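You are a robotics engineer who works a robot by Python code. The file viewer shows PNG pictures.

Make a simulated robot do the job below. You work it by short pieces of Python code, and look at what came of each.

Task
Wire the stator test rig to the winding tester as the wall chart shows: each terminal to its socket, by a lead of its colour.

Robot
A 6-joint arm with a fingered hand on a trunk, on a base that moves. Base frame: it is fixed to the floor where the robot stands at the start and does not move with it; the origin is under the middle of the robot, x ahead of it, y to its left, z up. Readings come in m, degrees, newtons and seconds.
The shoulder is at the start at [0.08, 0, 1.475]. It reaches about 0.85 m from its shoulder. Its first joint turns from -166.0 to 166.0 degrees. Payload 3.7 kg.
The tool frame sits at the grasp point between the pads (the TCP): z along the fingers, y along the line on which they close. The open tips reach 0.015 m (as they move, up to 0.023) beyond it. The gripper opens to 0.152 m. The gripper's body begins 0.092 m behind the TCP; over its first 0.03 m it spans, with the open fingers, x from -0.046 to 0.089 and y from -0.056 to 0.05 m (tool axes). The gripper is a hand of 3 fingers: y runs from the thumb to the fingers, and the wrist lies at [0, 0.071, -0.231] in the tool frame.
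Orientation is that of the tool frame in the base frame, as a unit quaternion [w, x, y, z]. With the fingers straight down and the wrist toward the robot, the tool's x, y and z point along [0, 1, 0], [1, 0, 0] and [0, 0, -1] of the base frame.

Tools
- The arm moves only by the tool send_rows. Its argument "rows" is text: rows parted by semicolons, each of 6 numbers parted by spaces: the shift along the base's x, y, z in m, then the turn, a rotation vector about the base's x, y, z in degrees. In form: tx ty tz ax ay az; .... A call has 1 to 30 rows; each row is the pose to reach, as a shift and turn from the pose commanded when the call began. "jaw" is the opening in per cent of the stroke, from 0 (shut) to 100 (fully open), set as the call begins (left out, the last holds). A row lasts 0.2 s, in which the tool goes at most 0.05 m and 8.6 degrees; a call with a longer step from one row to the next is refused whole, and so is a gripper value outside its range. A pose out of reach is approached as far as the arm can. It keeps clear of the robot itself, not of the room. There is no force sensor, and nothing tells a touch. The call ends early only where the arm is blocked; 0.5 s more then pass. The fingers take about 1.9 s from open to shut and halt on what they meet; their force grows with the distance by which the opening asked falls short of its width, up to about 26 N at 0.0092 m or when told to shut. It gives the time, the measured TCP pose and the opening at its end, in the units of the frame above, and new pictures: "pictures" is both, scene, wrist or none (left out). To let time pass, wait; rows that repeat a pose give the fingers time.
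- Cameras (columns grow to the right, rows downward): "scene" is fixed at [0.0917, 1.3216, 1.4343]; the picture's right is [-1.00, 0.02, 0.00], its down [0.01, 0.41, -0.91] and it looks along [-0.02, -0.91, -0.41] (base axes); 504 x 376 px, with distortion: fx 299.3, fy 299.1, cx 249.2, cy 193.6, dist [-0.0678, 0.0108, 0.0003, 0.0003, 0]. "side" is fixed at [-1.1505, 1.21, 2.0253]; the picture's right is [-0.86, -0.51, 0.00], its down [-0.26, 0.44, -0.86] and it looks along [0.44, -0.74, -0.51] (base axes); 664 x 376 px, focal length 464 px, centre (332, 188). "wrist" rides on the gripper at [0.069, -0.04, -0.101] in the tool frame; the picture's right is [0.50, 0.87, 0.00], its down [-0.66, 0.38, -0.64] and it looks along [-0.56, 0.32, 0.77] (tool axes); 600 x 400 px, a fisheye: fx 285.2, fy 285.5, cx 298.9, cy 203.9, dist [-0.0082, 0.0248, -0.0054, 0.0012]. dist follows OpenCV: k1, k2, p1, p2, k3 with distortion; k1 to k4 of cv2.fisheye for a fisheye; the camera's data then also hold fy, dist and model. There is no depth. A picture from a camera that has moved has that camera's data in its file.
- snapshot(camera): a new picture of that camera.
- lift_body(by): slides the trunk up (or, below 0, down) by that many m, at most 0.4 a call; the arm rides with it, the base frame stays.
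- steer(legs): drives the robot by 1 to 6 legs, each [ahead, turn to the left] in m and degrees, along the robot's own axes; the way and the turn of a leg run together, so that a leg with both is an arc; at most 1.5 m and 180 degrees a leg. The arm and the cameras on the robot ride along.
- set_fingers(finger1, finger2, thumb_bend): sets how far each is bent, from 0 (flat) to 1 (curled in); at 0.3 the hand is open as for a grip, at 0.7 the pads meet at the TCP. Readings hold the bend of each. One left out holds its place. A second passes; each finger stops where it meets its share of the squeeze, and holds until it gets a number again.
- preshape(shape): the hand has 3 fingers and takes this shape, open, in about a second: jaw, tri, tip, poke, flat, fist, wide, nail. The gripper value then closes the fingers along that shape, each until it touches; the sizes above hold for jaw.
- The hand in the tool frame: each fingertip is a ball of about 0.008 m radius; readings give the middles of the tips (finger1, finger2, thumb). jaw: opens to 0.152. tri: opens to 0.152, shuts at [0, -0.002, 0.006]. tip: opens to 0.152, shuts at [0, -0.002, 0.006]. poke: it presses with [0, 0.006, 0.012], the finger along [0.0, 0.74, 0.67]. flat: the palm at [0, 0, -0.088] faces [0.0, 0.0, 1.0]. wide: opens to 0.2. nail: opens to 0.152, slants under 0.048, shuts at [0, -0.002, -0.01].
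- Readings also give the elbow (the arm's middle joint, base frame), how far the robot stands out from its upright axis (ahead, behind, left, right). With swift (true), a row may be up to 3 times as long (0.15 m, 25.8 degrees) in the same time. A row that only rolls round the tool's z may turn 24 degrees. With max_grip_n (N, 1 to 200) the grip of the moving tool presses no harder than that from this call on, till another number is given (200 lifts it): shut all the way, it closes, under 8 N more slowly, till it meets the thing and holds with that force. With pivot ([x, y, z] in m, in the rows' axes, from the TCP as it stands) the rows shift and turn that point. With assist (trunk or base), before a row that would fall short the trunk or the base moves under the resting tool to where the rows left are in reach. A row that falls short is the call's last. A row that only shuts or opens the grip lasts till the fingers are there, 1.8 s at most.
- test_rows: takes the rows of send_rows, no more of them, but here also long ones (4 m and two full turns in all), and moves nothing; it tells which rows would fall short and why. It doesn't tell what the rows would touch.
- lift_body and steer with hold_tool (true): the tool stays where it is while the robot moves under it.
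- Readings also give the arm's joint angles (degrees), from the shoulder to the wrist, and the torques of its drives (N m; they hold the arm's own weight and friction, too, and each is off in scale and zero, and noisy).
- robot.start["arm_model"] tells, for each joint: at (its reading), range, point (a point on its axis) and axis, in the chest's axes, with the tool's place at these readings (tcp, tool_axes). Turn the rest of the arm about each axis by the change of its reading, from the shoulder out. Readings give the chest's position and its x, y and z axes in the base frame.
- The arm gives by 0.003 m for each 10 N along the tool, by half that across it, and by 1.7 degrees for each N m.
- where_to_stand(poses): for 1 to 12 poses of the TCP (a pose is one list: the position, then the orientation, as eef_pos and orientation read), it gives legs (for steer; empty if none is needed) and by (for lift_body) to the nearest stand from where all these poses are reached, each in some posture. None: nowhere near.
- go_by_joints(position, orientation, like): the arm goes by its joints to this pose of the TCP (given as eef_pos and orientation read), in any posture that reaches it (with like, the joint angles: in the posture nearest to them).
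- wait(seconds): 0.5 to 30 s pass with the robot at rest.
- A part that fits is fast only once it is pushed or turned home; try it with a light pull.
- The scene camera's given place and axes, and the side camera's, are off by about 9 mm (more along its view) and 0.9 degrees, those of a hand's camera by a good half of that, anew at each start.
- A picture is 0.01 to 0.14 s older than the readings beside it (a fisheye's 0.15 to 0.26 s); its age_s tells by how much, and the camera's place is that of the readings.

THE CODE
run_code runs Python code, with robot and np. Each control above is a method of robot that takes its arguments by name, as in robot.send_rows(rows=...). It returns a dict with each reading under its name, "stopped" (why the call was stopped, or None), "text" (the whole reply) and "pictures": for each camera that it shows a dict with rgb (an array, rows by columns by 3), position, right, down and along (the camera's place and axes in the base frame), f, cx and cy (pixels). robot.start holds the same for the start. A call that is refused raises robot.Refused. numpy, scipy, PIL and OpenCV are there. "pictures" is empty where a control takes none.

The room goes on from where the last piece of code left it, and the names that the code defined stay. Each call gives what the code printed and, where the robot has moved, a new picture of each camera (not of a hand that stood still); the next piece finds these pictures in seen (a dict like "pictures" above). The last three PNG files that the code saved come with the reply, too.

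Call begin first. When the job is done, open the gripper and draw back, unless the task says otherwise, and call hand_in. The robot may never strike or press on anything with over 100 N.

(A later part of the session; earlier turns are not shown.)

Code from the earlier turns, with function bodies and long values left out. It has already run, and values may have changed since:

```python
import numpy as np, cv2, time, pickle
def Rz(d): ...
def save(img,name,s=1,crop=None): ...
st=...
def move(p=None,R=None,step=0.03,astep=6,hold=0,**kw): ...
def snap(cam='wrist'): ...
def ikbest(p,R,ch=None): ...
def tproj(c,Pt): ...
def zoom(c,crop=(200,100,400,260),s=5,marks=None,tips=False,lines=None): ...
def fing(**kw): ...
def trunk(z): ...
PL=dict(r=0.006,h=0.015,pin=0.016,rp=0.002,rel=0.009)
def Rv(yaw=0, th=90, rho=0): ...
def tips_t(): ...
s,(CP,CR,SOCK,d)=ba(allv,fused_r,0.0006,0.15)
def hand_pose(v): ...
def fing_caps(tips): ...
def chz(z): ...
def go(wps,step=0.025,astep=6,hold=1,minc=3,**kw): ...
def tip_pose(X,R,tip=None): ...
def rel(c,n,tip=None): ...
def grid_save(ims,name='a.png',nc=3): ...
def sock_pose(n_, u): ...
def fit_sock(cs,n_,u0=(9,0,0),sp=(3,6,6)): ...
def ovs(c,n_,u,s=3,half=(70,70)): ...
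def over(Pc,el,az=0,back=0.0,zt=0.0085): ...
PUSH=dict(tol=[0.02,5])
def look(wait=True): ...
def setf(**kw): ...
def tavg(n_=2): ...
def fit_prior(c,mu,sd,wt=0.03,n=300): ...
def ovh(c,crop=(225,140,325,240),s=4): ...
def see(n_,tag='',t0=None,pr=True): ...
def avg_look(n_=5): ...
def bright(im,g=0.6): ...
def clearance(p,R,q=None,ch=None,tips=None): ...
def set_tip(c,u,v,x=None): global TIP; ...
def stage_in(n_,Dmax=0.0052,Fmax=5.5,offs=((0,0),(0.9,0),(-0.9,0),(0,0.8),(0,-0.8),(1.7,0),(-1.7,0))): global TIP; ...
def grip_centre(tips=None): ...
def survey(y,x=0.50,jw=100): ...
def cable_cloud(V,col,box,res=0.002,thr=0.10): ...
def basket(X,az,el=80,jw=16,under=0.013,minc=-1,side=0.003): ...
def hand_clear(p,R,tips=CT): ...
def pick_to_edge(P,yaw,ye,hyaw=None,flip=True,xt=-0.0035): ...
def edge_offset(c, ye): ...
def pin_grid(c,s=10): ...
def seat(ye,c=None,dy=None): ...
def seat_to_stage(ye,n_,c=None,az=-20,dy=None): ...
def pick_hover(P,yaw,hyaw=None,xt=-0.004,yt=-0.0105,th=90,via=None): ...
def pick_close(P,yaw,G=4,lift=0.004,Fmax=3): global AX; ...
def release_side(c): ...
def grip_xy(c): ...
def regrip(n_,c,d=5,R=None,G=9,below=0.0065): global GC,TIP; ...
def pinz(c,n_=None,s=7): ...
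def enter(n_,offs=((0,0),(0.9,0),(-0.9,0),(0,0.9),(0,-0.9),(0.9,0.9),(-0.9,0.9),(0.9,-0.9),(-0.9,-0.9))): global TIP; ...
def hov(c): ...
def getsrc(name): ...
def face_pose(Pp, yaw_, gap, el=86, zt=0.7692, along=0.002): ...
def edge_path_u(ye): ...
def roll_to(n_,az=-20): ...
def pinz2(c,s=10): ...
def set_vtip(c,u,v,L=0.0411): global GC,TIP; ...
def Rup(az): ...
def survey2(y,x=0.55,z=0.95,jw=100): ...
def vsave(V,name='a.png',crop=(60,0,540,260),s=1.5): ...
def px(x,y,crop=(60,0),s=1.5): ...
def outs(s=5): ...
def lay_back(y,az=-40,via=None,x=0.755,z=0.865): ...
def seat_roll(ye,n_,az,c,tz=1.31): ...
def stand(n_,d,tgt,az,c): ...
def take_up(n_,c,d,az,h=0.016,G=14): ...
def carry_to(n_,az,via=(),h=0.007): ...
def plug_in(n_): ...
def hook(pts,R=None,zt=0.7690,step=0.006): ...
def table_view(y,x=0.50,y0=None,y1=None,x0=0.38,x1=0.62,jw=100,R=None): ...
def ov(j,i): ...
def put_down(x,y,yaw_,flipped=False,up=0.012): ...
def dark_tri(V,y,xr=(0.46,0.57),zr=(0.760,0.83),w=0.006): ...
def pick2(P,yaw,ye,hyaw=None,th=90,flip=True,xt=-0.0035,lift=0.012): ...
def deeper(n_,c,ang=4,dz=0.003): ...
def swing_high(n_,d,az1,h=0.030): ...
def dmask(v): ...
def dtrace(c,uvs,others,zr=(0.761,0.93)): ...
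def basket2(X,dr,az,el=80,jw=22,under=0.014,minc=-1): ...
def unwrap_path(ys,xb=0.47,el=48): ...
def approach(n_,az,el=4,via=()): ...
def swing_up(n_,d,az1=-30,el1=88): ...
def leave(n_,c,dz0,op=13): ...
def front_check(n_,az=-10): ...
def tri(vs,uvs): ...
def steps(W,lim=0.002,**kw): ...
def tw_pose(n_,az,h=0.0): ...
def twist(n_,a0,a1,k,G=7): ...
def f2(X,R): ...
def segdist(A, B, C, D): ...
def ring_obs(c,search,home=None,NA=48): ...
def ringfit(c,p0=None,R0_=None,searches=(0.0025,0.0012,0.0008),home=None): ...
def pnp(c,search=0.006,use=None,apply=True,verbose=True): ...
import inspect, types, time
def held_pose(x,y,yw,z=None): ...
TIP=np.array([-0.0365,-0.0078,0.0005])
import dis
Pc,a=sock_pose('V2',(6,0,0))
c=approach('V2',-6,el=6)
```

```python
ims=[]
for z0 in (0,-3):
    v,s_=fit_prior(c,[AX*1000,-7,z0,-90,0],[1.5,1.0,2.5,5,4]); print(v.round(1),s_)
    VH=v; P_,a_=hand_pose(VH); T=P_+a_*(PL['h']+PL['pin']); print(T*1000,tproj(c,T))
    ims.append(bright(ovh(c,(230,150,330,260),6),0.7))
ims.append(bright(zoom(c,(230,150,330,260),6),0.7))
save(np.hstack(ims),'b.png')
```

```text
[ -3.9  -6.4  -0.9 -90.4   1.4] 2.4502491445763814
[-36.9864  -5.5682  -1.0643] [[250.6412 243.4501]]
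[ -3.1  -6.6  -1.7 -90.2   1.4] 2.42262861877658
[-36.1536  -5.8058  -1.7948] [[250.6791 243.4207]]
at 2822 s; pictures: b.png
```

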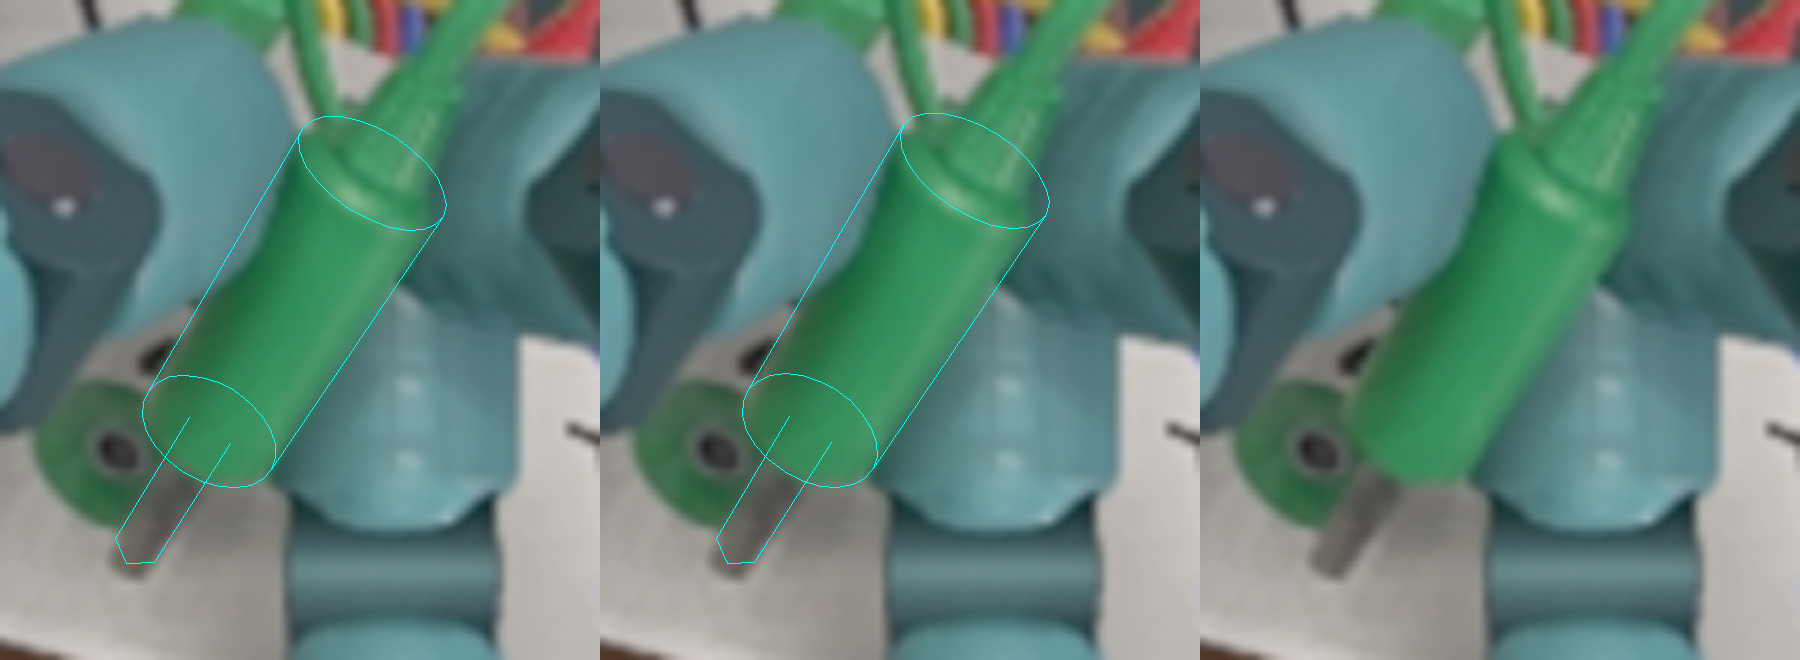

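```python
set_tip(c,251.0,243.8,-0.0367); print(TIP*1000)
R=Rv(-6,4.5); X=st.p+st.R@TIP; move(X-R@TIP,R,hold=1)
c,ims,d=stage_in('V2',Dmax=0.0068)
grid_save([bright(i,0.7) for i in ims])
```

```text
TIP [-36.7  -5.4  -1.5]
[-36.7     -5.4284  -1.4713]
servo 4 [-0.1  0.1  0.6]
dn [-0.   0.2 -0.3] dev [ 1.8  0.1 -0. ] F [0.2 0.2 0.7] 
dn [ 0.   0.2 -2.4] dev [ 1.9  0.1 -0.3] F [ 0.5  0.1 -0.8] 
dn [-0.1  0.1 -3. ] dev [1.7 0.1 0.9] F [ 0.2 -0.4  2.6] 
dn [-0.   0.  -3.4] dev [1.7 0.1 2.4] F [-0.9 -2.2  7.9] 
STAGED (0, 0) depth 3.4 [[5.7, 3.0, 7.2], [-4.7, 3.3, 7.9], [-0.1, -17.4, 5.3]]
at 2834 s; pictures: scene, wrist, side, a.png
```

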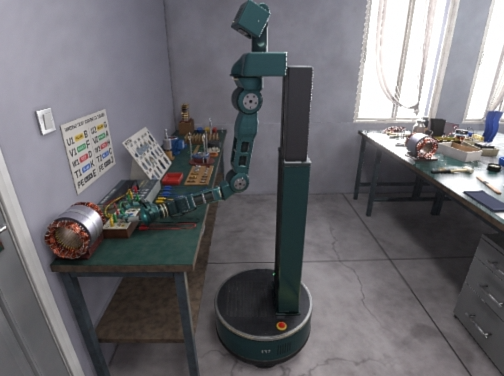

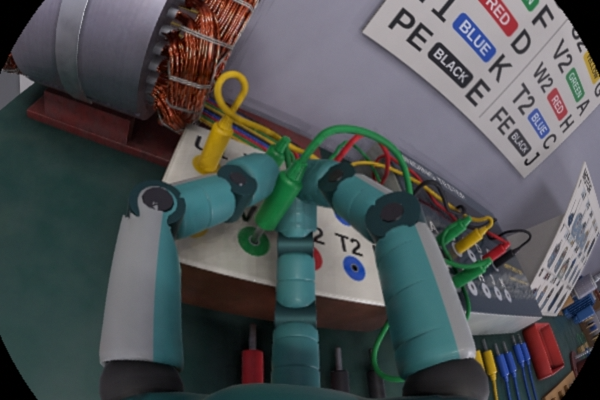

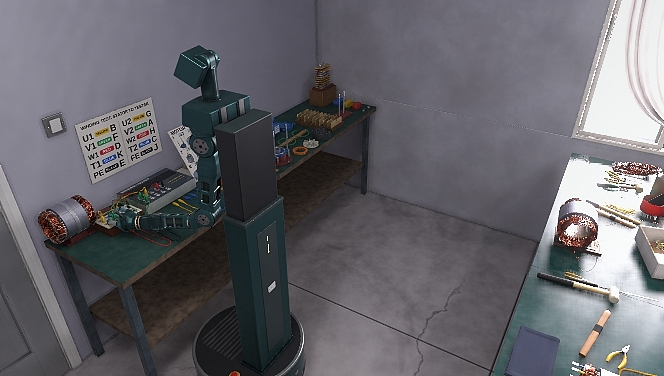

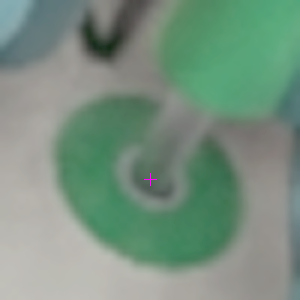

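```python
c=avg_look(3); pnp(c)
u,s_=fit_sock([c],'V2',u0=(4,0,0),sp=(2.5,4,4)); print(u,s_)
save(np.hstack([bright(ovs(c,'V2',u),0.7)]),'a.png')
dis.dis(deeper)
X=SOCK['V2']+[0,0,-0.0034]
for az,el in ((-6,4.5),(-6,9),(-15,9),(-22,9),(-30,9),(-36,9),(-30,5)):
    R=Rv(az,el); p=X-R@TIP; q,m=ikbest(p,R); print(az,el,round(m),np.round(q),hand_clear(p,R,np.array(c['tips'])))
```

```text
OAD_CONST               5 (1)
              BUILD_MAP                1
              LOAD_GLOBAL             10 (PUSH)
              DICT_MERGE               1
              CALL_FUNCTION_EX         1
              POP_TOP
              LOAD_GLOBAL             13 (tavg + NULL)
              LOAD_CONST               6 (2)
              CALL                     1
              LOAD_CONST               1 (0)
              BINARY_SUBSCR
              STORE_FAST               5 (t0)
              LOAD_GLOBAL             15 (see + NULL)
              LOAD_FAST                0 (n_)
              LOAD_CONST               7 ('unloaded')
              LOAD_FAST                5 (t0)
              CALL                     3
              UNPACK_SEQUENCE          2
              STORE_FAST_STORE_FAST   22 (c, F)

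  3           LOAD_GLOBAL             16 (SOCK)
              LOAD_FAST                0 (n_)
              BINARY_SUBSCR
              LOAD_FAST                1 (c)
              LOAD_CONST               8 ('fp')
              BINARY_SUBSCR
              LOAD_FAST                1 (c)
              LOAD_CONST               9 ('cp')
              BINARY_SUBSCR
              BINARY_OP               10 (-)
              BINARY_OP               10 (-)
              STORE_FAST               7 (X)
              LOAD_GLOBAL              0 (st)
              LOAD_ATTR               18 (R)
              LOAD_CONST               0 (None)
              LOAD_CONST               0 (None)
              BUILD_SLICE              2
              LOAD_CONST               5 (1)
              BUILD_TUPLE              2
              BINARY_SUBSCR
              UNARY_NEGATIVE
              STORE_FAST               8 (ax)
              LOAD_GLOBAL             21 (nrm + NULL)
              LOAD_GLOBAL             22 (np)
              LOAD_ATTR               24 (r_)
              LOAD_FAST                8 (ax)
              LOAD_CONST               0 (None)
              LOAD_CONST               6 (2)
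              BINARY_SLICE
              LOAD_CONST               1 (0)
              BUILD_TUPLE              2
              BINARY_SUBSCR
              CALL                     1
              STORE_FAST               8 (ax)

  4           LOAD_GLOBAL             26 (Rot)
              LOAD_ATTR               29 (from_rotvec + NULL|self)
              LOAD_FAST                8 (ax)
              LOAD_GLOBAL             22 (np)
              LOAD_ATTR               31 (radians + NULL|self)
              LOAD_FAST                2 (ang)
              CALL                     1
              BINARY_OP                5 (*)
              CALL                     1
              LOAD_ATTR               33 (as_matrix + NULL|self)
              CALL                     0
              STORE_FAST               9 (Rr)
              LOAD_GLOBAL              5 (move + NULL)
              LOAD_FAST_LOAD_FAST    121 (X, Rr)
              LOAD_GLOBAL              0 (st)
              LOAD_ATTR                6 (p)
              LOAD_FAST                7 (X)
              BINARY_OP               10 (-)
              BINARY_OP                4 (@)
              BINARY_OP                0 (+)
              LOAD_FAST                9 (Rr)
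              LOAD_GLOBAL              0 (st)
              LOAD_ATTR               18 (R)
              BINARY_OP                4 (@)
              BUILD_TUPLE              2
              LOAD_CONST               6 (2)
              LOAD_CONST               5 (1)
              LOAD_CONST              10 (('astep', 'hold'))
              BUILD_CONST_KEY_MAP      2
              LOAD_GLOBAL             10 (PUSH)
              DICT_MERGE               1
              CALL_FUNCTION_EX         1
              POP_TOP
              LOAD_GLOBAL             15 (see + NULL)
              LOAD_FAST                0 (n_)
              LOAD_CONST              11 ('tilted')
              LOAD_FAST                5 (t0)
              CALL                     3
              UNPACK_SEQUENCE          2
              STORE_FAST_STORE_FAST   22 (c, F)

  5           LOAD_GLOBAL             35 (range + NULL)
              LOAD_CONST               6 (2)
              CALL                     1
              GET_ITER
      L1:     FOR_ITER                71 (to L3)
              STORE_FAST              10 (k)

  6           LOAD_GLOBAL              5 (move + NULL)
              LOAD_GLOBAL              0 (st)
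              LOAD_ATTR                6 (p)
              LOAD_CONST               1 (0)
              LOAD_CONST               1 (0)
              LOAD_FAST                3 (dz)
              UNARY_NEGATIVE
              LOAD_CONST               6 (2)
              BINARY_OP               11 (/)
              BUILD_LIST               3
              BINARY_OP                0 (+)
              BUILD_TUPLE              1
              LOAD_CONST               4 ('hold')
              LOAD_CONST               5 (1)
              BUILD_MAP                1
              LOAD_GLOBAL             10 (PUSH)
              DICT_MERGE               1
              CALL_FUNCTION_EX         1
              POP_TOP
              LOAD_GLOBAL             15 (see + NULL)
              LOAD_FAST                0 (n_)
              LOAD_CONST              12 ('dn')
              LOAD_FAST                5 (t0)
              CALL                     3
              UNPACK_SEQUENCE          2
              STORE_FAST_STORE_FAST   22 (c, F)

  7           LOAD_FAST                6 (F)
              LOAD_CONST               6 (2)
              BINARY_SUBSCR
              LOAD_CONST              13 (4)
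              COMPARE_OP             148 (bool(>))
              POP_JUMP_IF_TRUE         2 (to L2)
              JUMP_BACKWARD           71 (to L1)
      L2:     POP_TOP
              JUMP_FORWARD             2 (to L4)

  5   L3:     END_FOR
              POP_TOP

  8   L4:     LOAD_FAST                6 (F)
              LOAD_CONST               6 (2)
              BINARY_SUBSCR
              LOAD_CONST               5 (1)
              BINARY_OP                0 (+)
              LOAD_GLOBAL              0 (st)
              STORE_ATTR               1 (Fz)
              LOAD_GLOBAL             37 (print + NULL)
              LOAD_GLOBAL             39 (tips_t + NULL)
              CALL                     0
              LOAD_CONST              14 ('el %.1f')
              LOAD_GLOBAL             22 (np)
              LOAD_ATTR               41 (degrees + NULL|self)
              LOAD_GLOBAL             22 (np)
              LOAD_ATTR               43 (arcsin + NULL|self)
              LOAD_GLOBAL              0 (st)
              LOAD_ATTR               18 (R)
              LOAD_CONST              15 ((2, 2))
              BINARY_SUBSCR
              CALL                     1
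              UNARY_NEGATIVE
              CALL                     1
              BINARY_OP                6 (%)
              CALL                     2
              POP_TOP
              LOAD_FAST                1 (c)
              LOAD_GLOBAL             45 (rel + NULL)
              LOAD_FAST_LOAD_FAST     16 (c, n_)
              CALL                     2
              LOAD_CONST               6 (2)
              BINARY_SUBSCR
              UNARY_NEGATIVE
              LOAD_CONST              16 (1000)
              BINARY_OP               11 (/)
              BUILD_TUPLE              2
              RETURN_VALUE
-6 4.5 54 [-17.   2.   0.  78. 110. -19. -19.] (-0.0, 'mid1', 'box')
-6 9 65 [-17.   2.   0.  82.  87. -18.   7.] (0.9, 'mid1', 'box')
-15 9 57 [-23.   3.   0.  80.  79.  -2.  16.] (2.8, 'mid1', 'box')
-22 9 -1 [ -28.    5.    0.   78.  -90.   -9. -173.] (3.8, 'mid1', 'box')
-30 9 2 [ -33.    9.    0.   73.  -92.  -22. -170.] (3.9, 'mid1', 'box')
-36 9 5 [ -35.   12.    0.   68.  -92.  -30. -167.] (4.0, 'mid1', 'box')
-30 5 16 [ -33.    9.    0.   69. -108.  -24. -156.] (2.8, 'mid1', 'box')
at 2834 s; pictures: scene, wrist, side, a.png
```

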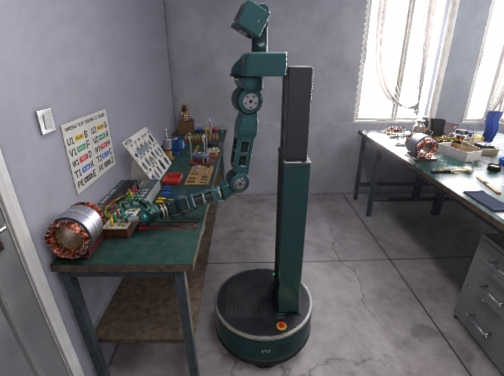

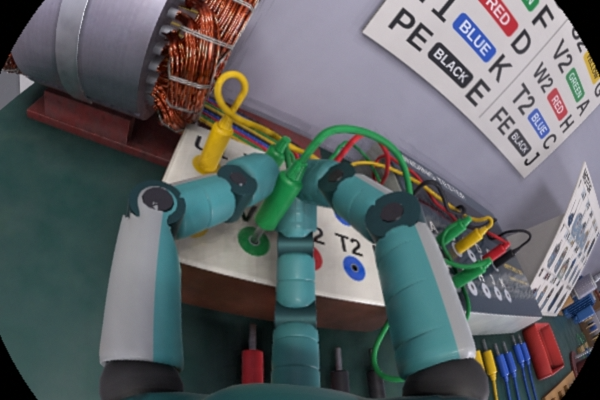

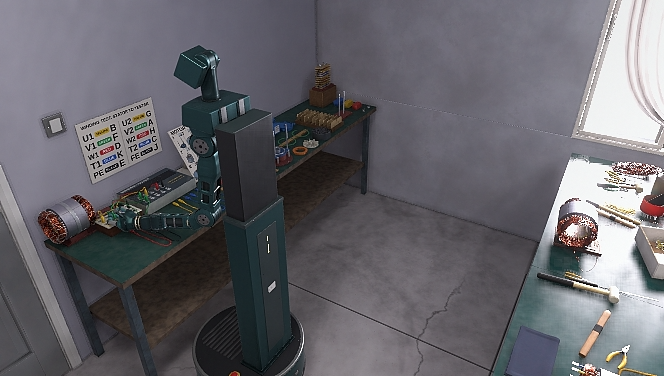

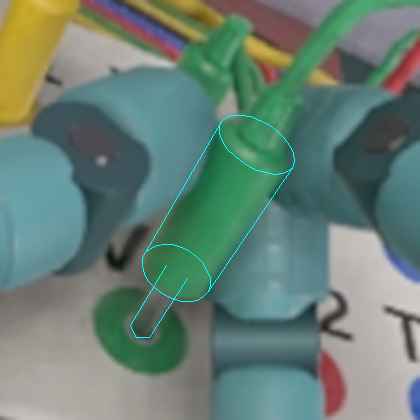

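```python
move(st.p+[0,0,0.0026],hold=1,**PUSH); t0=tavg(2)[0]; c,F=see('V2','unl',t0)
X=SOCK['V2']-(c['fp']-c['cp']); Rr=Rz(-7)
move(X+Rr@(st.p-X),Rr@st.R,astep=2,hold=1,**PUSH); c,F=see('V2','turned',t0)
e=rel(c,'V2')/1000; move(st.p-[e[0],e[1],0.0012],hold=1,**PUSH); c,F=see('V2','dn',t0)
st.Fz=max(F[2],0)
c,d=deeper('V2',c,ang=4,dz=0.003)
c=avg_look(3); pnp(c)
u,s_=fit_sock([c],'V2',u0=(5.5,0,0),sp=(2.5,4,4)); print(u,s_)
save(np.hstack([bright(ovs(c,'V2',u),0.7)]),'a.png')
```

```text
unl [-0.3  0.2 -3. ] dev [1.6 0.2 0.1] F [ 0.1  0.  -0.3] 
turned [-0.2 -0.7 -3.3] dev [ 1.6 -0.8 -0.1] F [ 1.6  0.8 -2.3] 
dn [ 0.  -0.2 -3.6] dev [ 1.5 -1.   0.7] F [ 1.6 -0.4 -0.4] 
unloaded [ 0.1 -0.2 -3.7] dev [ 1.6 -0.9  0.7] F [ 0.6  0.3 -0.5] 
tilted [ 0.   0.  -4.1] dev [ 1.8 -0.7  0.3] F [0.  0.2 1.4] 
dn [ 0.3  0.1 -4.4] dev [ 2.2 -0.6  1.4] F [-0.4  0.4  2. ] 
dn [-0.6  0.2 -6.5] dev [ 1.3 -0.5  0.8] F [-5.7 -4.6  9.7] 
[[6.1, 3.7, 7.5], [-4.5, 2.1, 7.3], [0.3, -9.7, 2.8]] el 8.5
pnp holes 4 ring (248, 274) true-cmd [ 1.3 -0.2  0.7] [-0.92  0.2  -0.45]
[  3.5101 -16.7199   3.0833] 2.174755725645756
at 2846 s; pictures: scene, wrist, side, a.png
```

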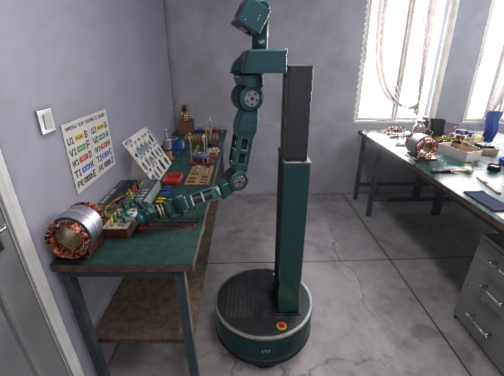

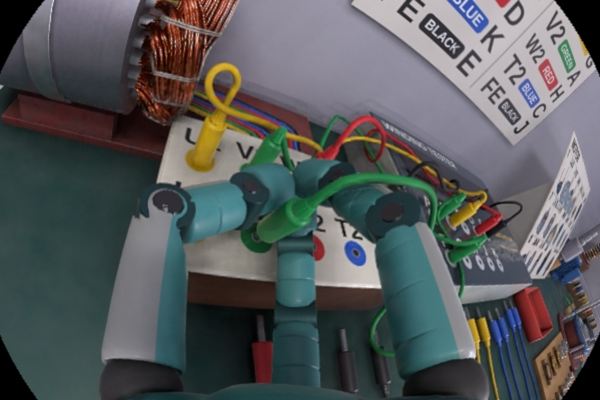

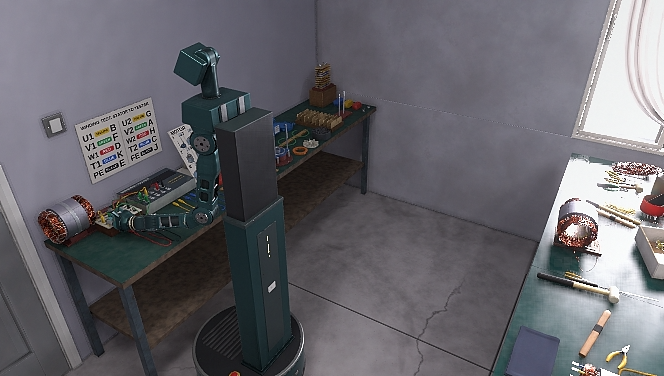

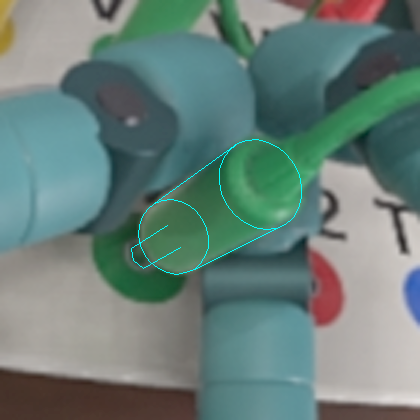

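```python
Pc,a=sock_pose('V2',u); print(Pc,a)
for s in (-0.0145,0,0.0145): print(s,(c['fR'].T@(Pc+a*s-c['fp'])*1000).round(1))
print(c['fR'].round(3), c['fp'], st.r['bend'])
print([ (np.round(np.array(x[0])*1000,1),np.round(np.array(x[1])*1000,1),x[2]) for x in fing_caps(c['tips'])])
save(bright(zoom(c,(220,140,400,280),6),0.7),'a.png')
s=seen['scene']['rgb']; d_=seen['side']['rgb']
save(np.hstack([bright(cv2.resize(s[190:245,95:165],None,fx=10,fy=10,interpolation=cv2.INTER_CUBIC),0.7),bright(cv2.resize(d_[190:245,90:160],None,fx=10,fy=10,interpolation=cv2.INTER_CUBIC),0.7)]),'b.png')
```

```text
[0.5906 0.2259 0.8385] [ 0.2873 -0.0515 -0.9565]
-0.0145 [  9.7  -3.7 -20.7]
0 [ -3.4  -4.2 -14.4]
0.0145 [-16.4  -4.6  -8.2]
[[ 0.147 -0.232  0.961]
 [-0.019 -0.972 -0.232]
 [ 0.989  0.016 -0.147]] [0.604  0.2185 0.8397] [0.7, 0.71, 0.66]
[(array([6.1, 3.7, 7.5]), array([ 15.5,   9.4, -14.5]), 0.0098), (array([ 15.5,   9.4, -14.5]), array([ 34.3,  20.8, -41.5]), 0.0115), (array([-4.5,  2.1,  7.3]), array([-14.5,   6.8, -14.7]), 0.0098), (array([-14.5,   6.8, -14.7]), array([-34.4,  16.1, -41.7]), 0.0115), (array([ 0.3, -9.7,  2.8]), array([  0.6, -20.7, -19.2]), 0.0098), (array([  0.6, -20.7, -19.2]), array([  1.3, -42.7, -46.2]), 0.0115)]
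at 2846 s; pictures: a.png, b.png
```

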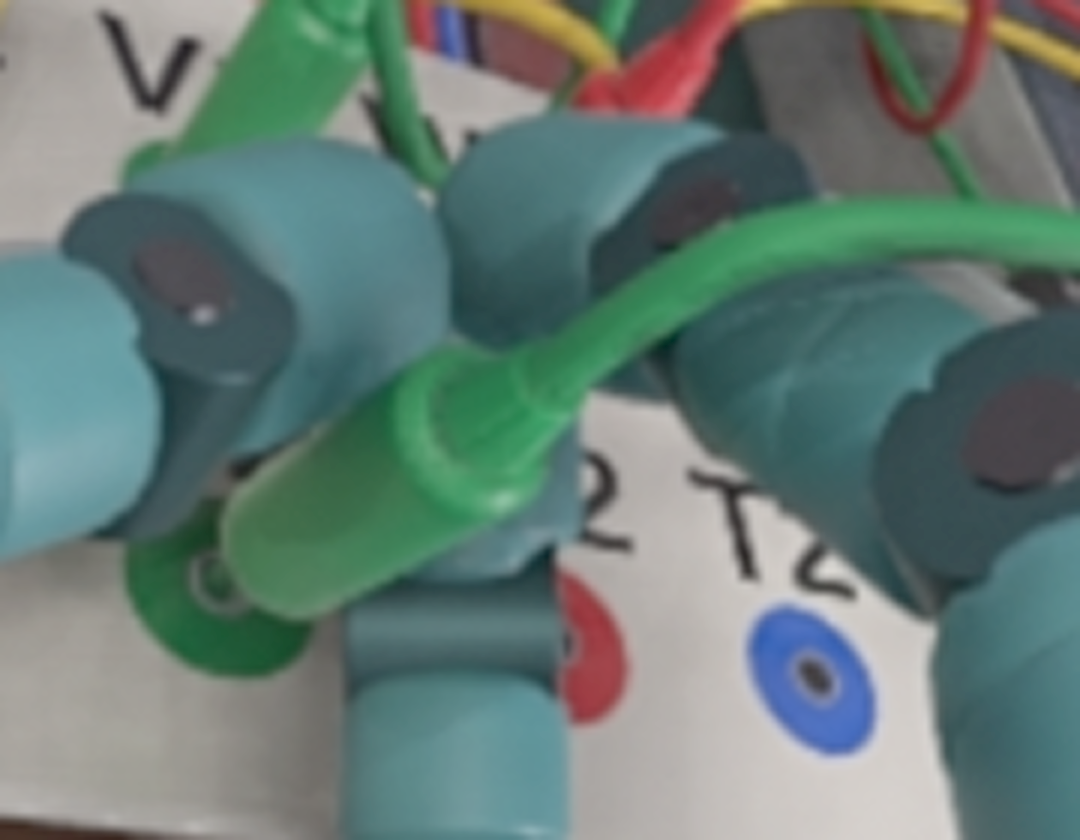

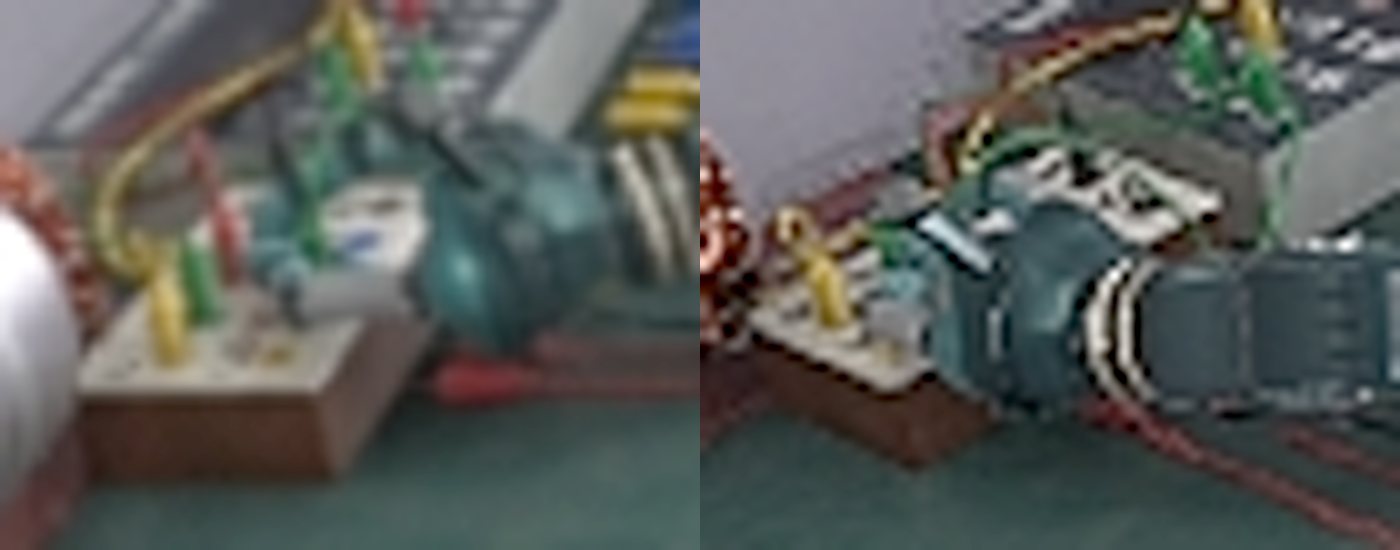

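```python
setf(thumb_bend=0.56); c=look(); pnp(c); print(tips_t()); ims=[bright(zoom(c,(200,140,380,290),3),0.7)]
u,s_=fit_sock([c],'V2',u0=tuple(u),sp=(1.5,4,4)); print(u,s_); ims.append(bright(cv2.resize(ovs(c,'V2',u),(450,450)),0.7))
save(np.hstack(ims),'a.png')
```

```text
pnp holes 5 ring (284, 309) true-cmd [1.3 0.3 1.3] [-0.96  0.07 -0.42]
[[5.2, 2.7, 7.1], [-5.7, 3.1, 8.6], [-0.2, -35.1, 5.7]]
[  4.3935 -14.1769   0.8521] 2.369973558406708
at 2847 s; pictures: scene, wrist, side, a.png
```

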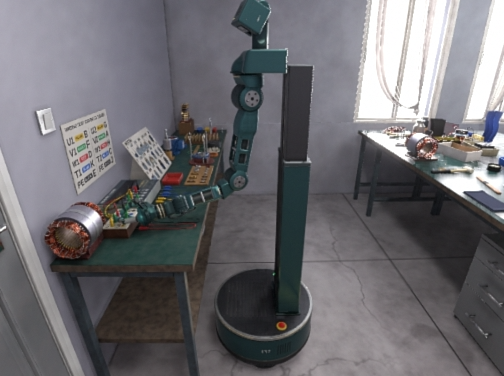

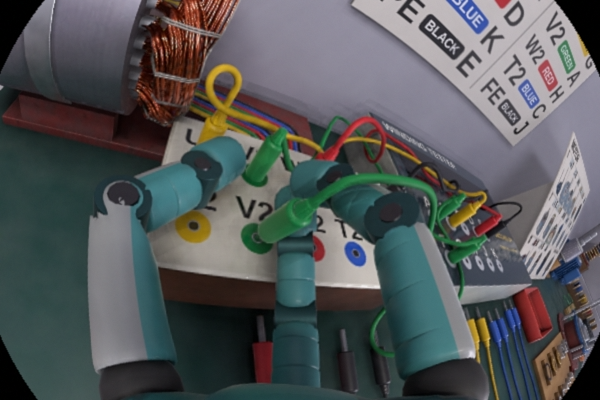

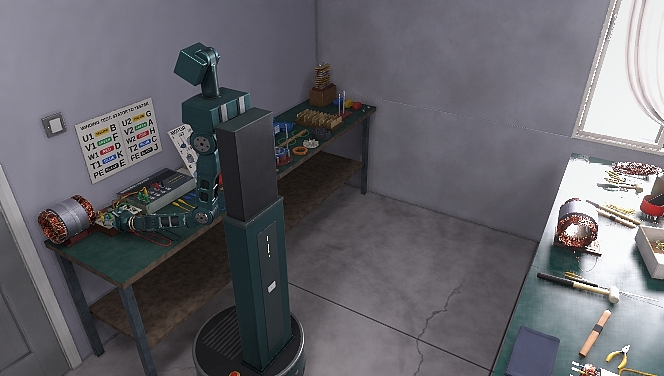

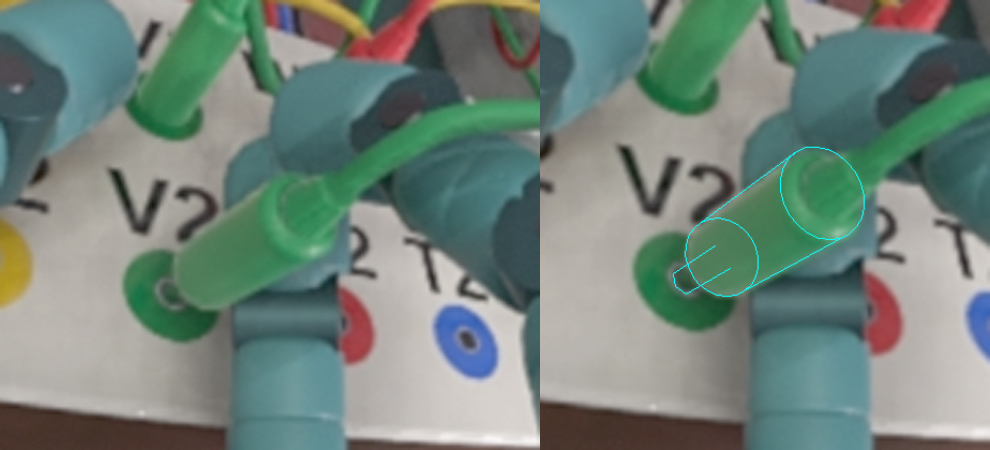

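```python
ims=[]
def watch(n_):
    global u,c
    c=look(); pnp(c,verbose=False); u,s_=fit_sock([c],n_,u0=tuple(u),sp=(1.0,4,4)); Pc,a=sock_pose(n_,u)
    print('u',u.round(1),'s %.2f'%s_,'tool',(c['fR'].T@(Pc-a*0.004-c['fp'])*1000).round(1)); ims.append(bright(cv2.resize(ovs(c,n_,u),(360,360)),0.7))
move(st.p+st.R@[0.002,0.003,0],step=0.002,hold=1,**PUSH); watch('V2')
move(st.p+st.R@[0.0,0.003,0],step=0.002,hold=1); watch('V2')
save(np.hstack(ims),'a.png')
```

```text
u [  2.  -14.1  -4.1] s 1.99 tool [ -1.    0.2 -13.1]
u [ 2.4 -8.7 -3.3] s 1.75 tool [  1.1  -6.  -11.2]
at 2850 s; pictures: scene, wrist, side, a.png
```

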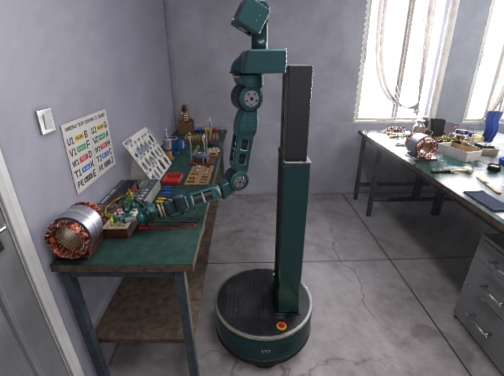

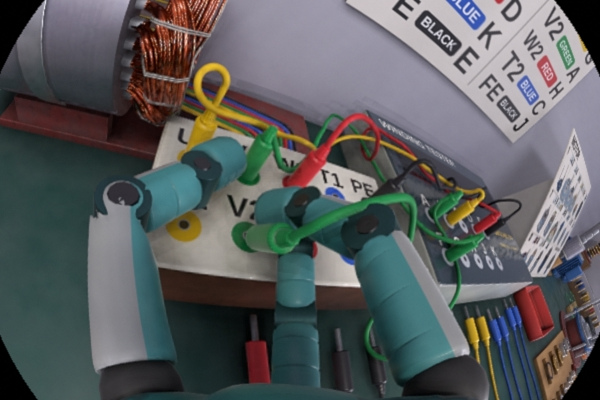

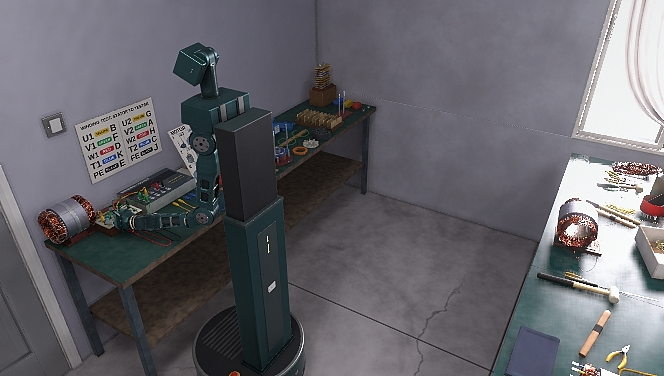

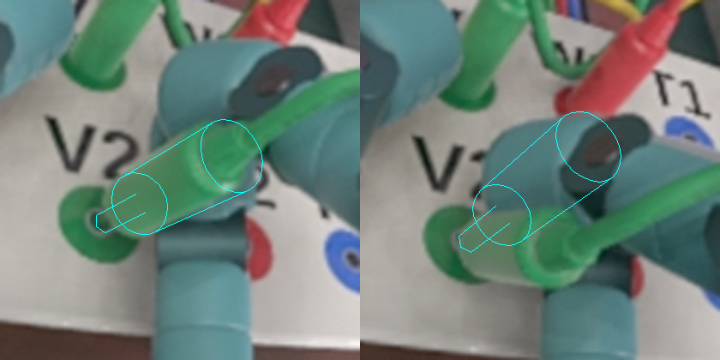

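```python
c=avg_look(2); pnp(c); print(tips_t(), st.r['bend'])
best=[]
for u0 in ((3,-25,0),(2,-30,-3),(4,-22,-3)):
    u_,s_=fit_sock([c],'V2',u0=u0,sp=(2.0,6,6)); print(u_.round(1),s_); best.append((s_,u_))
u=max(best,key=lambda x:x[0])[1]
Pc,a=sock_pose('V2',u)
for s in (-0.0145,0,0.0145): print(s,(c['fR'].T@(Pc+a*s-c['fp'])*1000).round(1))
save(np.hstack([bright(zoom(c,(215,170,365,290),5),0.7),bright(cv2.resize(ovs(c,'V2',u),(600,600)),0.7)]),'a.png')
s=snap('scene')['rgb'] if False else seen['scene']['rgb']; d_=seen['side']['rgb']
save(np.hstack([bright(cv2.resize(s[190:245,95:165],None,fx=10,fy=10,interpolation=cv2.INTER_CUBIC),0.7),bright(cv2.resize(d_[190:245,90:160],None,fx=10,fy=10,interpolation=cv2.INTER_CUBIC),0.7)]),'b.png')
```

```text
pnp holes 4 ring (284, 300) true-cmd [1.4 0.9 0.6] [-0.32  0.07 -0.52]
[[-11.0, -5.9, -4.9], [-7.5, 4.1, 8.7], [-0.2, -35.1, 5.7]] [0.8, 0.69, 0.56]
[ 6.8 -9.6  4. ] 2.0515298573121945
[  2.5 -30.5   3.3] 1.8157444824830906
[ 6.8 -9.6  4. ] 2.0509822153703516
-0.0145 [  6.7 -10.6 -14.7]
0 [ -7.  -10.3 -10.1]
0.0145 [-20.8 -10.   -5.4]
at 2851 s; pictures: scene, wrist, side, a.png, b.png
```

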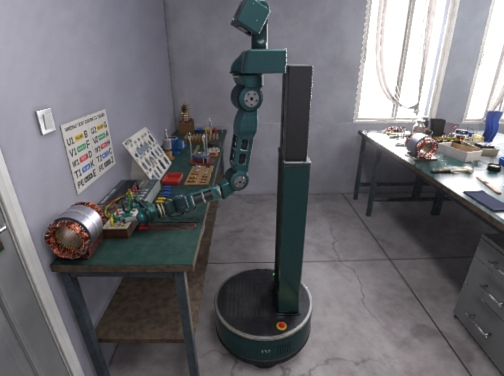

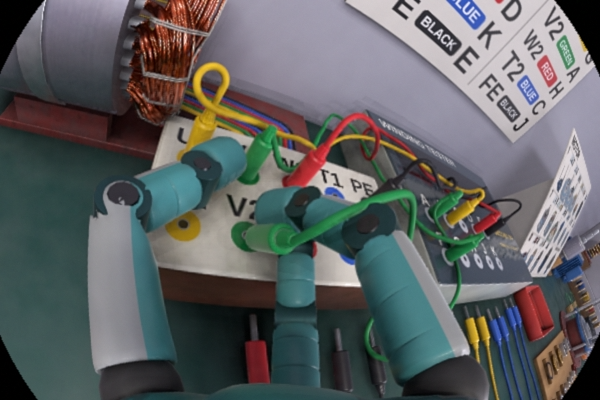

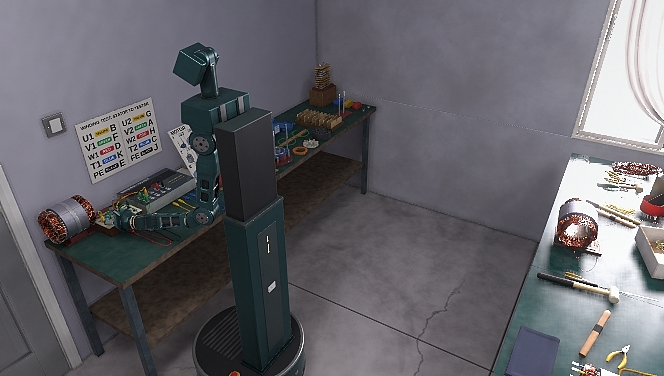

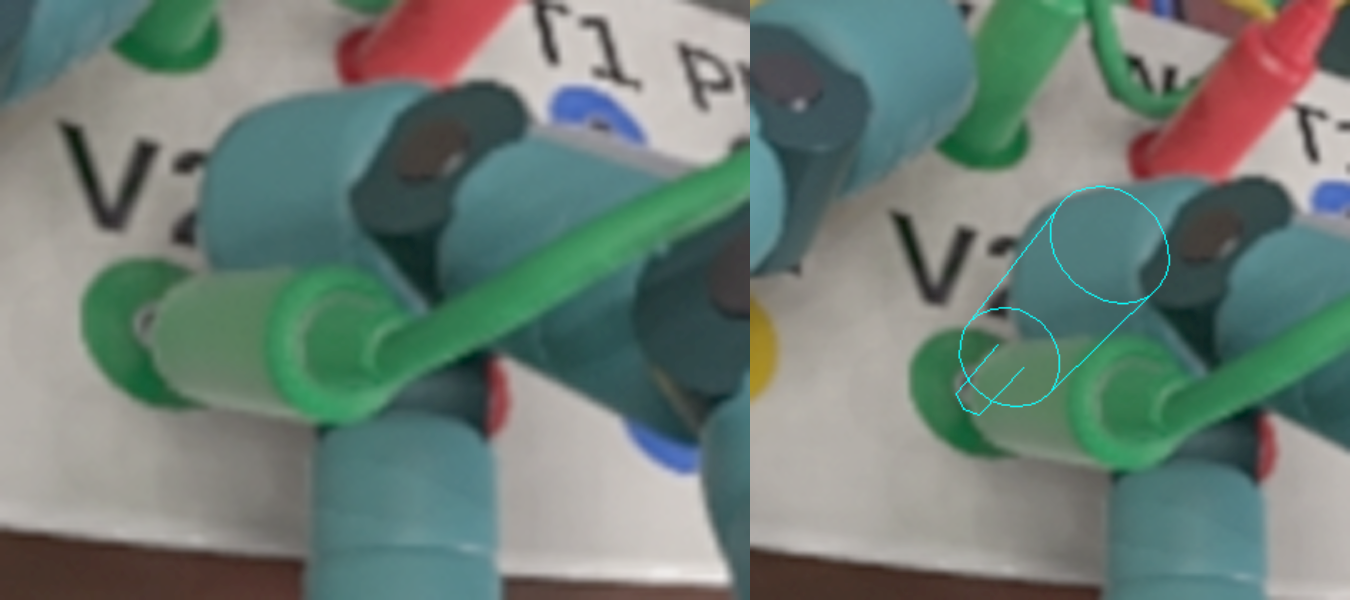

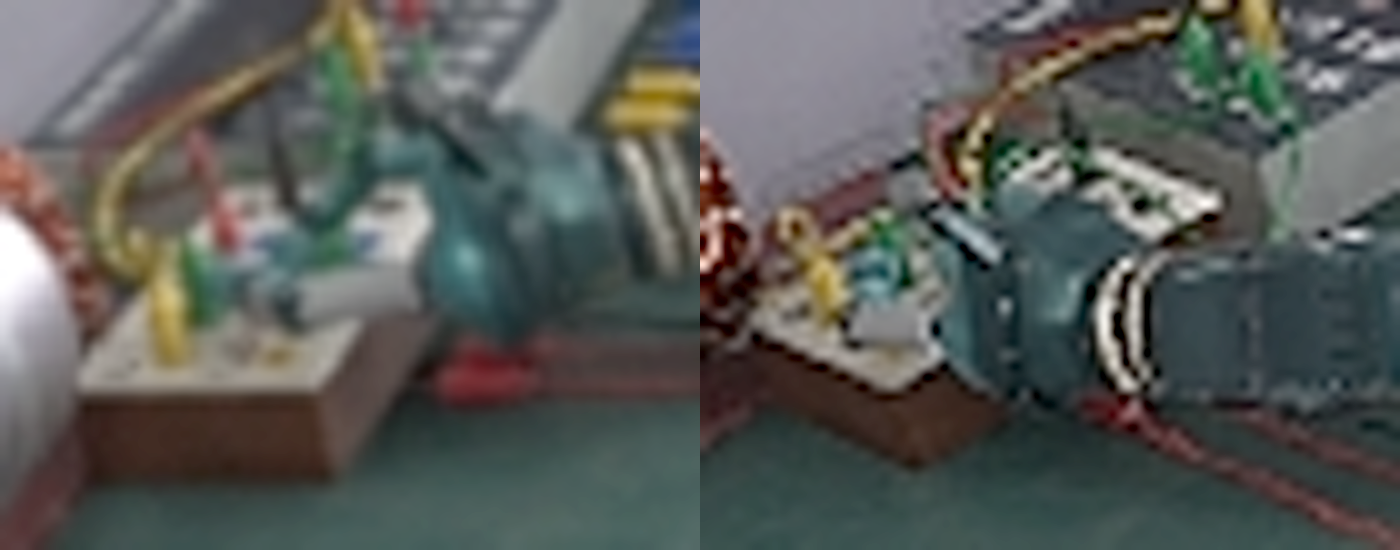

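```python
ims=[]
for b in (0.77,0.73,0.69):
    fing(finger1=b,finger2=0.69,thumb_bend=0.56); c=look(); print(tips_t()); ims.append(bright(zoom(c,(215,150,365,290),3),0.7))
save(np.hstack(ims),'a.png')
```

```text
[[-11.0, -6.1, -5.0], [-8.1, 5.0, 7.8], [-0.2, -35.1, 5.7]]
[[-9.4, -5.9, -5.0], [-8.0, 4.9, 7.1], [-0.2, -35.1, 5.7]]
[[-9.4, -5.9, -5.0], [-8.4, 5.0, 6.1], [-0.2, -35.1, 5.7]]
at 2855 s; pictures: scene, wrist, side, a.png
```

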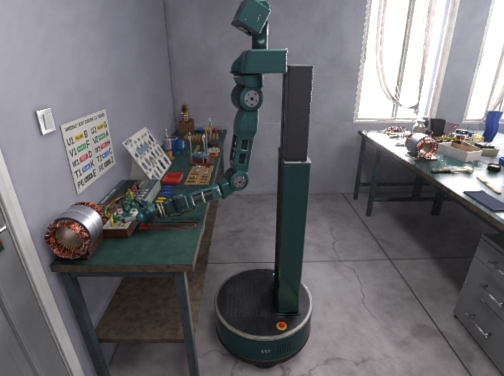

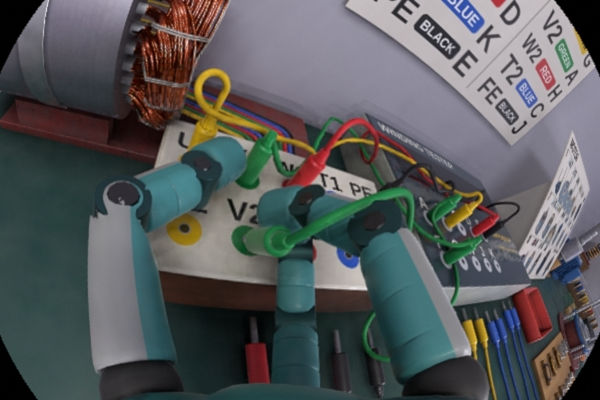

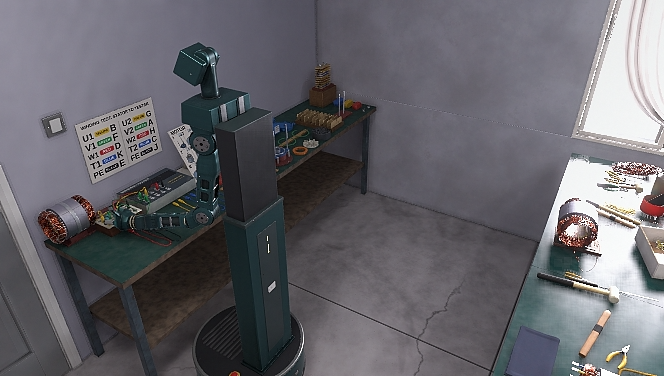

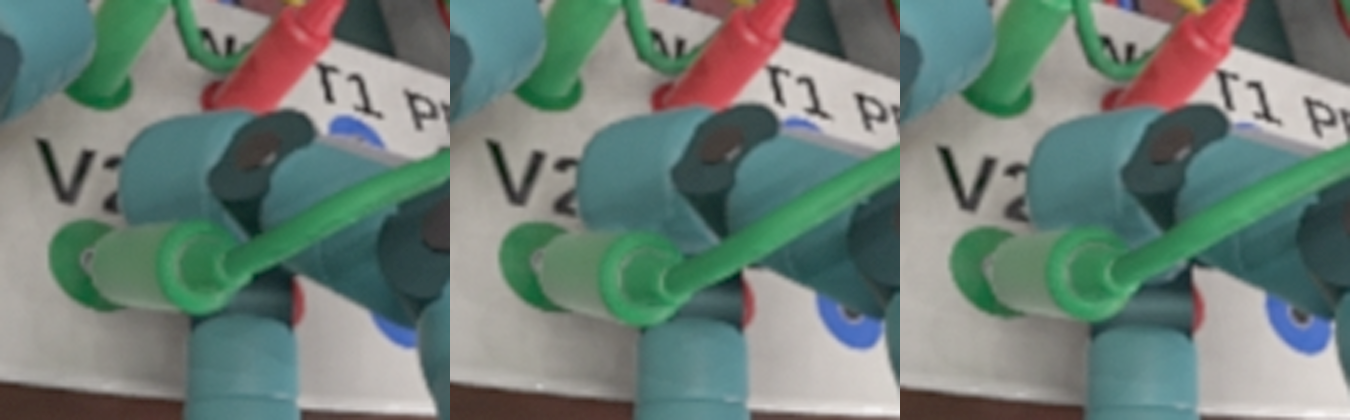

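```python
fing(finger1=0.785); move(st.p+[0,0,0.003],step=0.002,hold=1,**PUSH)
ims=[]
fing(finger2=0.655); c=look(); print(tips_t(),st.r['bend']); ims.append(bright(zoom(c,(215,150,365,290),3),0.7))
for b in (0.75,0.71):
    fing(finger1=b); c=look(); print(tips_t(),st.r['bend']); ims.append(bright(zoom(c,(215,150,365,290),3),0.7))
save(np.hstack(ims),'a.png')
```

```text
[[-7.1, -4.1, -9.0], [-8.8, 4.3, 4.1], [-0.2, -35.1, 5.7]] [0.8, 0.7, 0.56]
[[-5.8, -3.3, -6.1], [-9.9, 6.0, 4.0], [-0.2, -35.1, 5.7]] [0.79, 0.69, 0.56]
[[-5.8, -3.3, -6.1], [-9.8, 5.6, 4.0], [-0.2, -35.1, 5.7]] [0.79, 0.69, 0.56]
at 2861 s; pictures: scene, wrist, side, a.png
```

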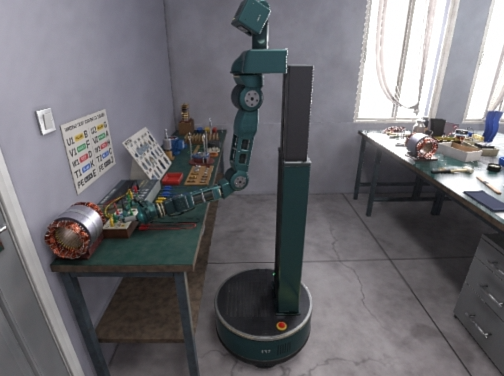

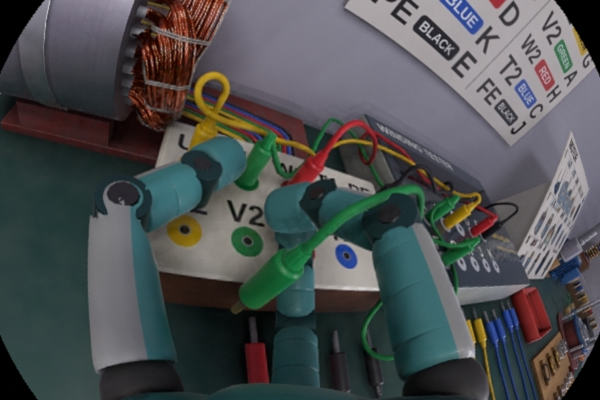

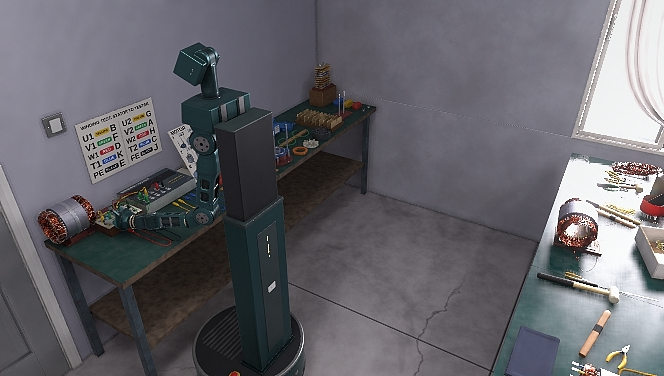

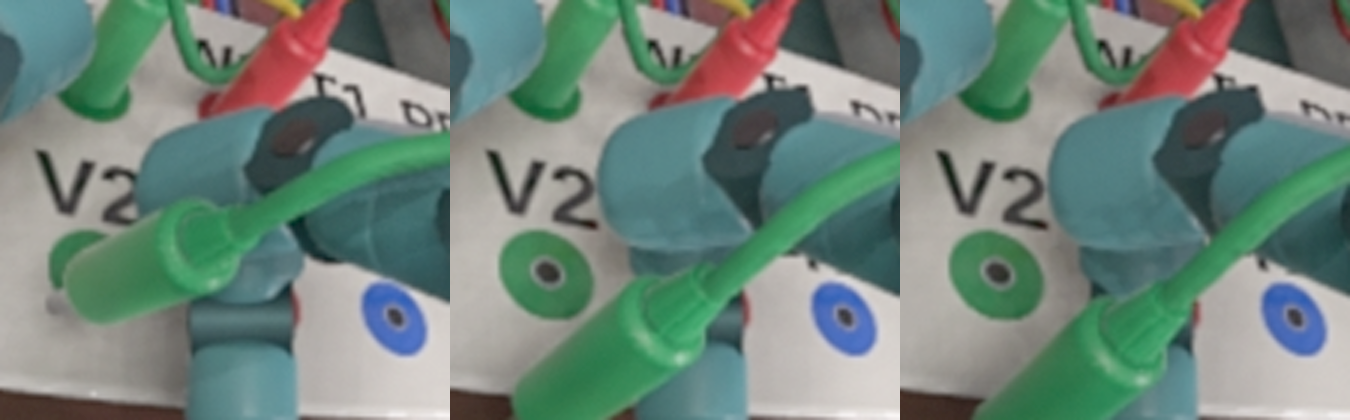

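```python
fing(finger1=0.80,finger2=0.69)
move(st.p+[-0.012,0,0.003],step=0.004); move(st.p+[-0.025,0,0.03],step=0.006,hold=1)
c=look(); ims=[c['rgb']]
go([([0.53,0.16,0.87],Rv(-8,14)),([0.52,0.085,0.865],Rv(0,25))],step=0.01,astep=3)
c=look(); print(tips_t()); save(np.hstack(ims+[c['rgb']]),'a.png')
```

```text
[[-8.4, -4.1, -9.4], [-9.6, 5.3, 6.1], [-0.2, -35.1, 5.7]]
at 2870 s; pictures: scene, wrist, side, a.png
```

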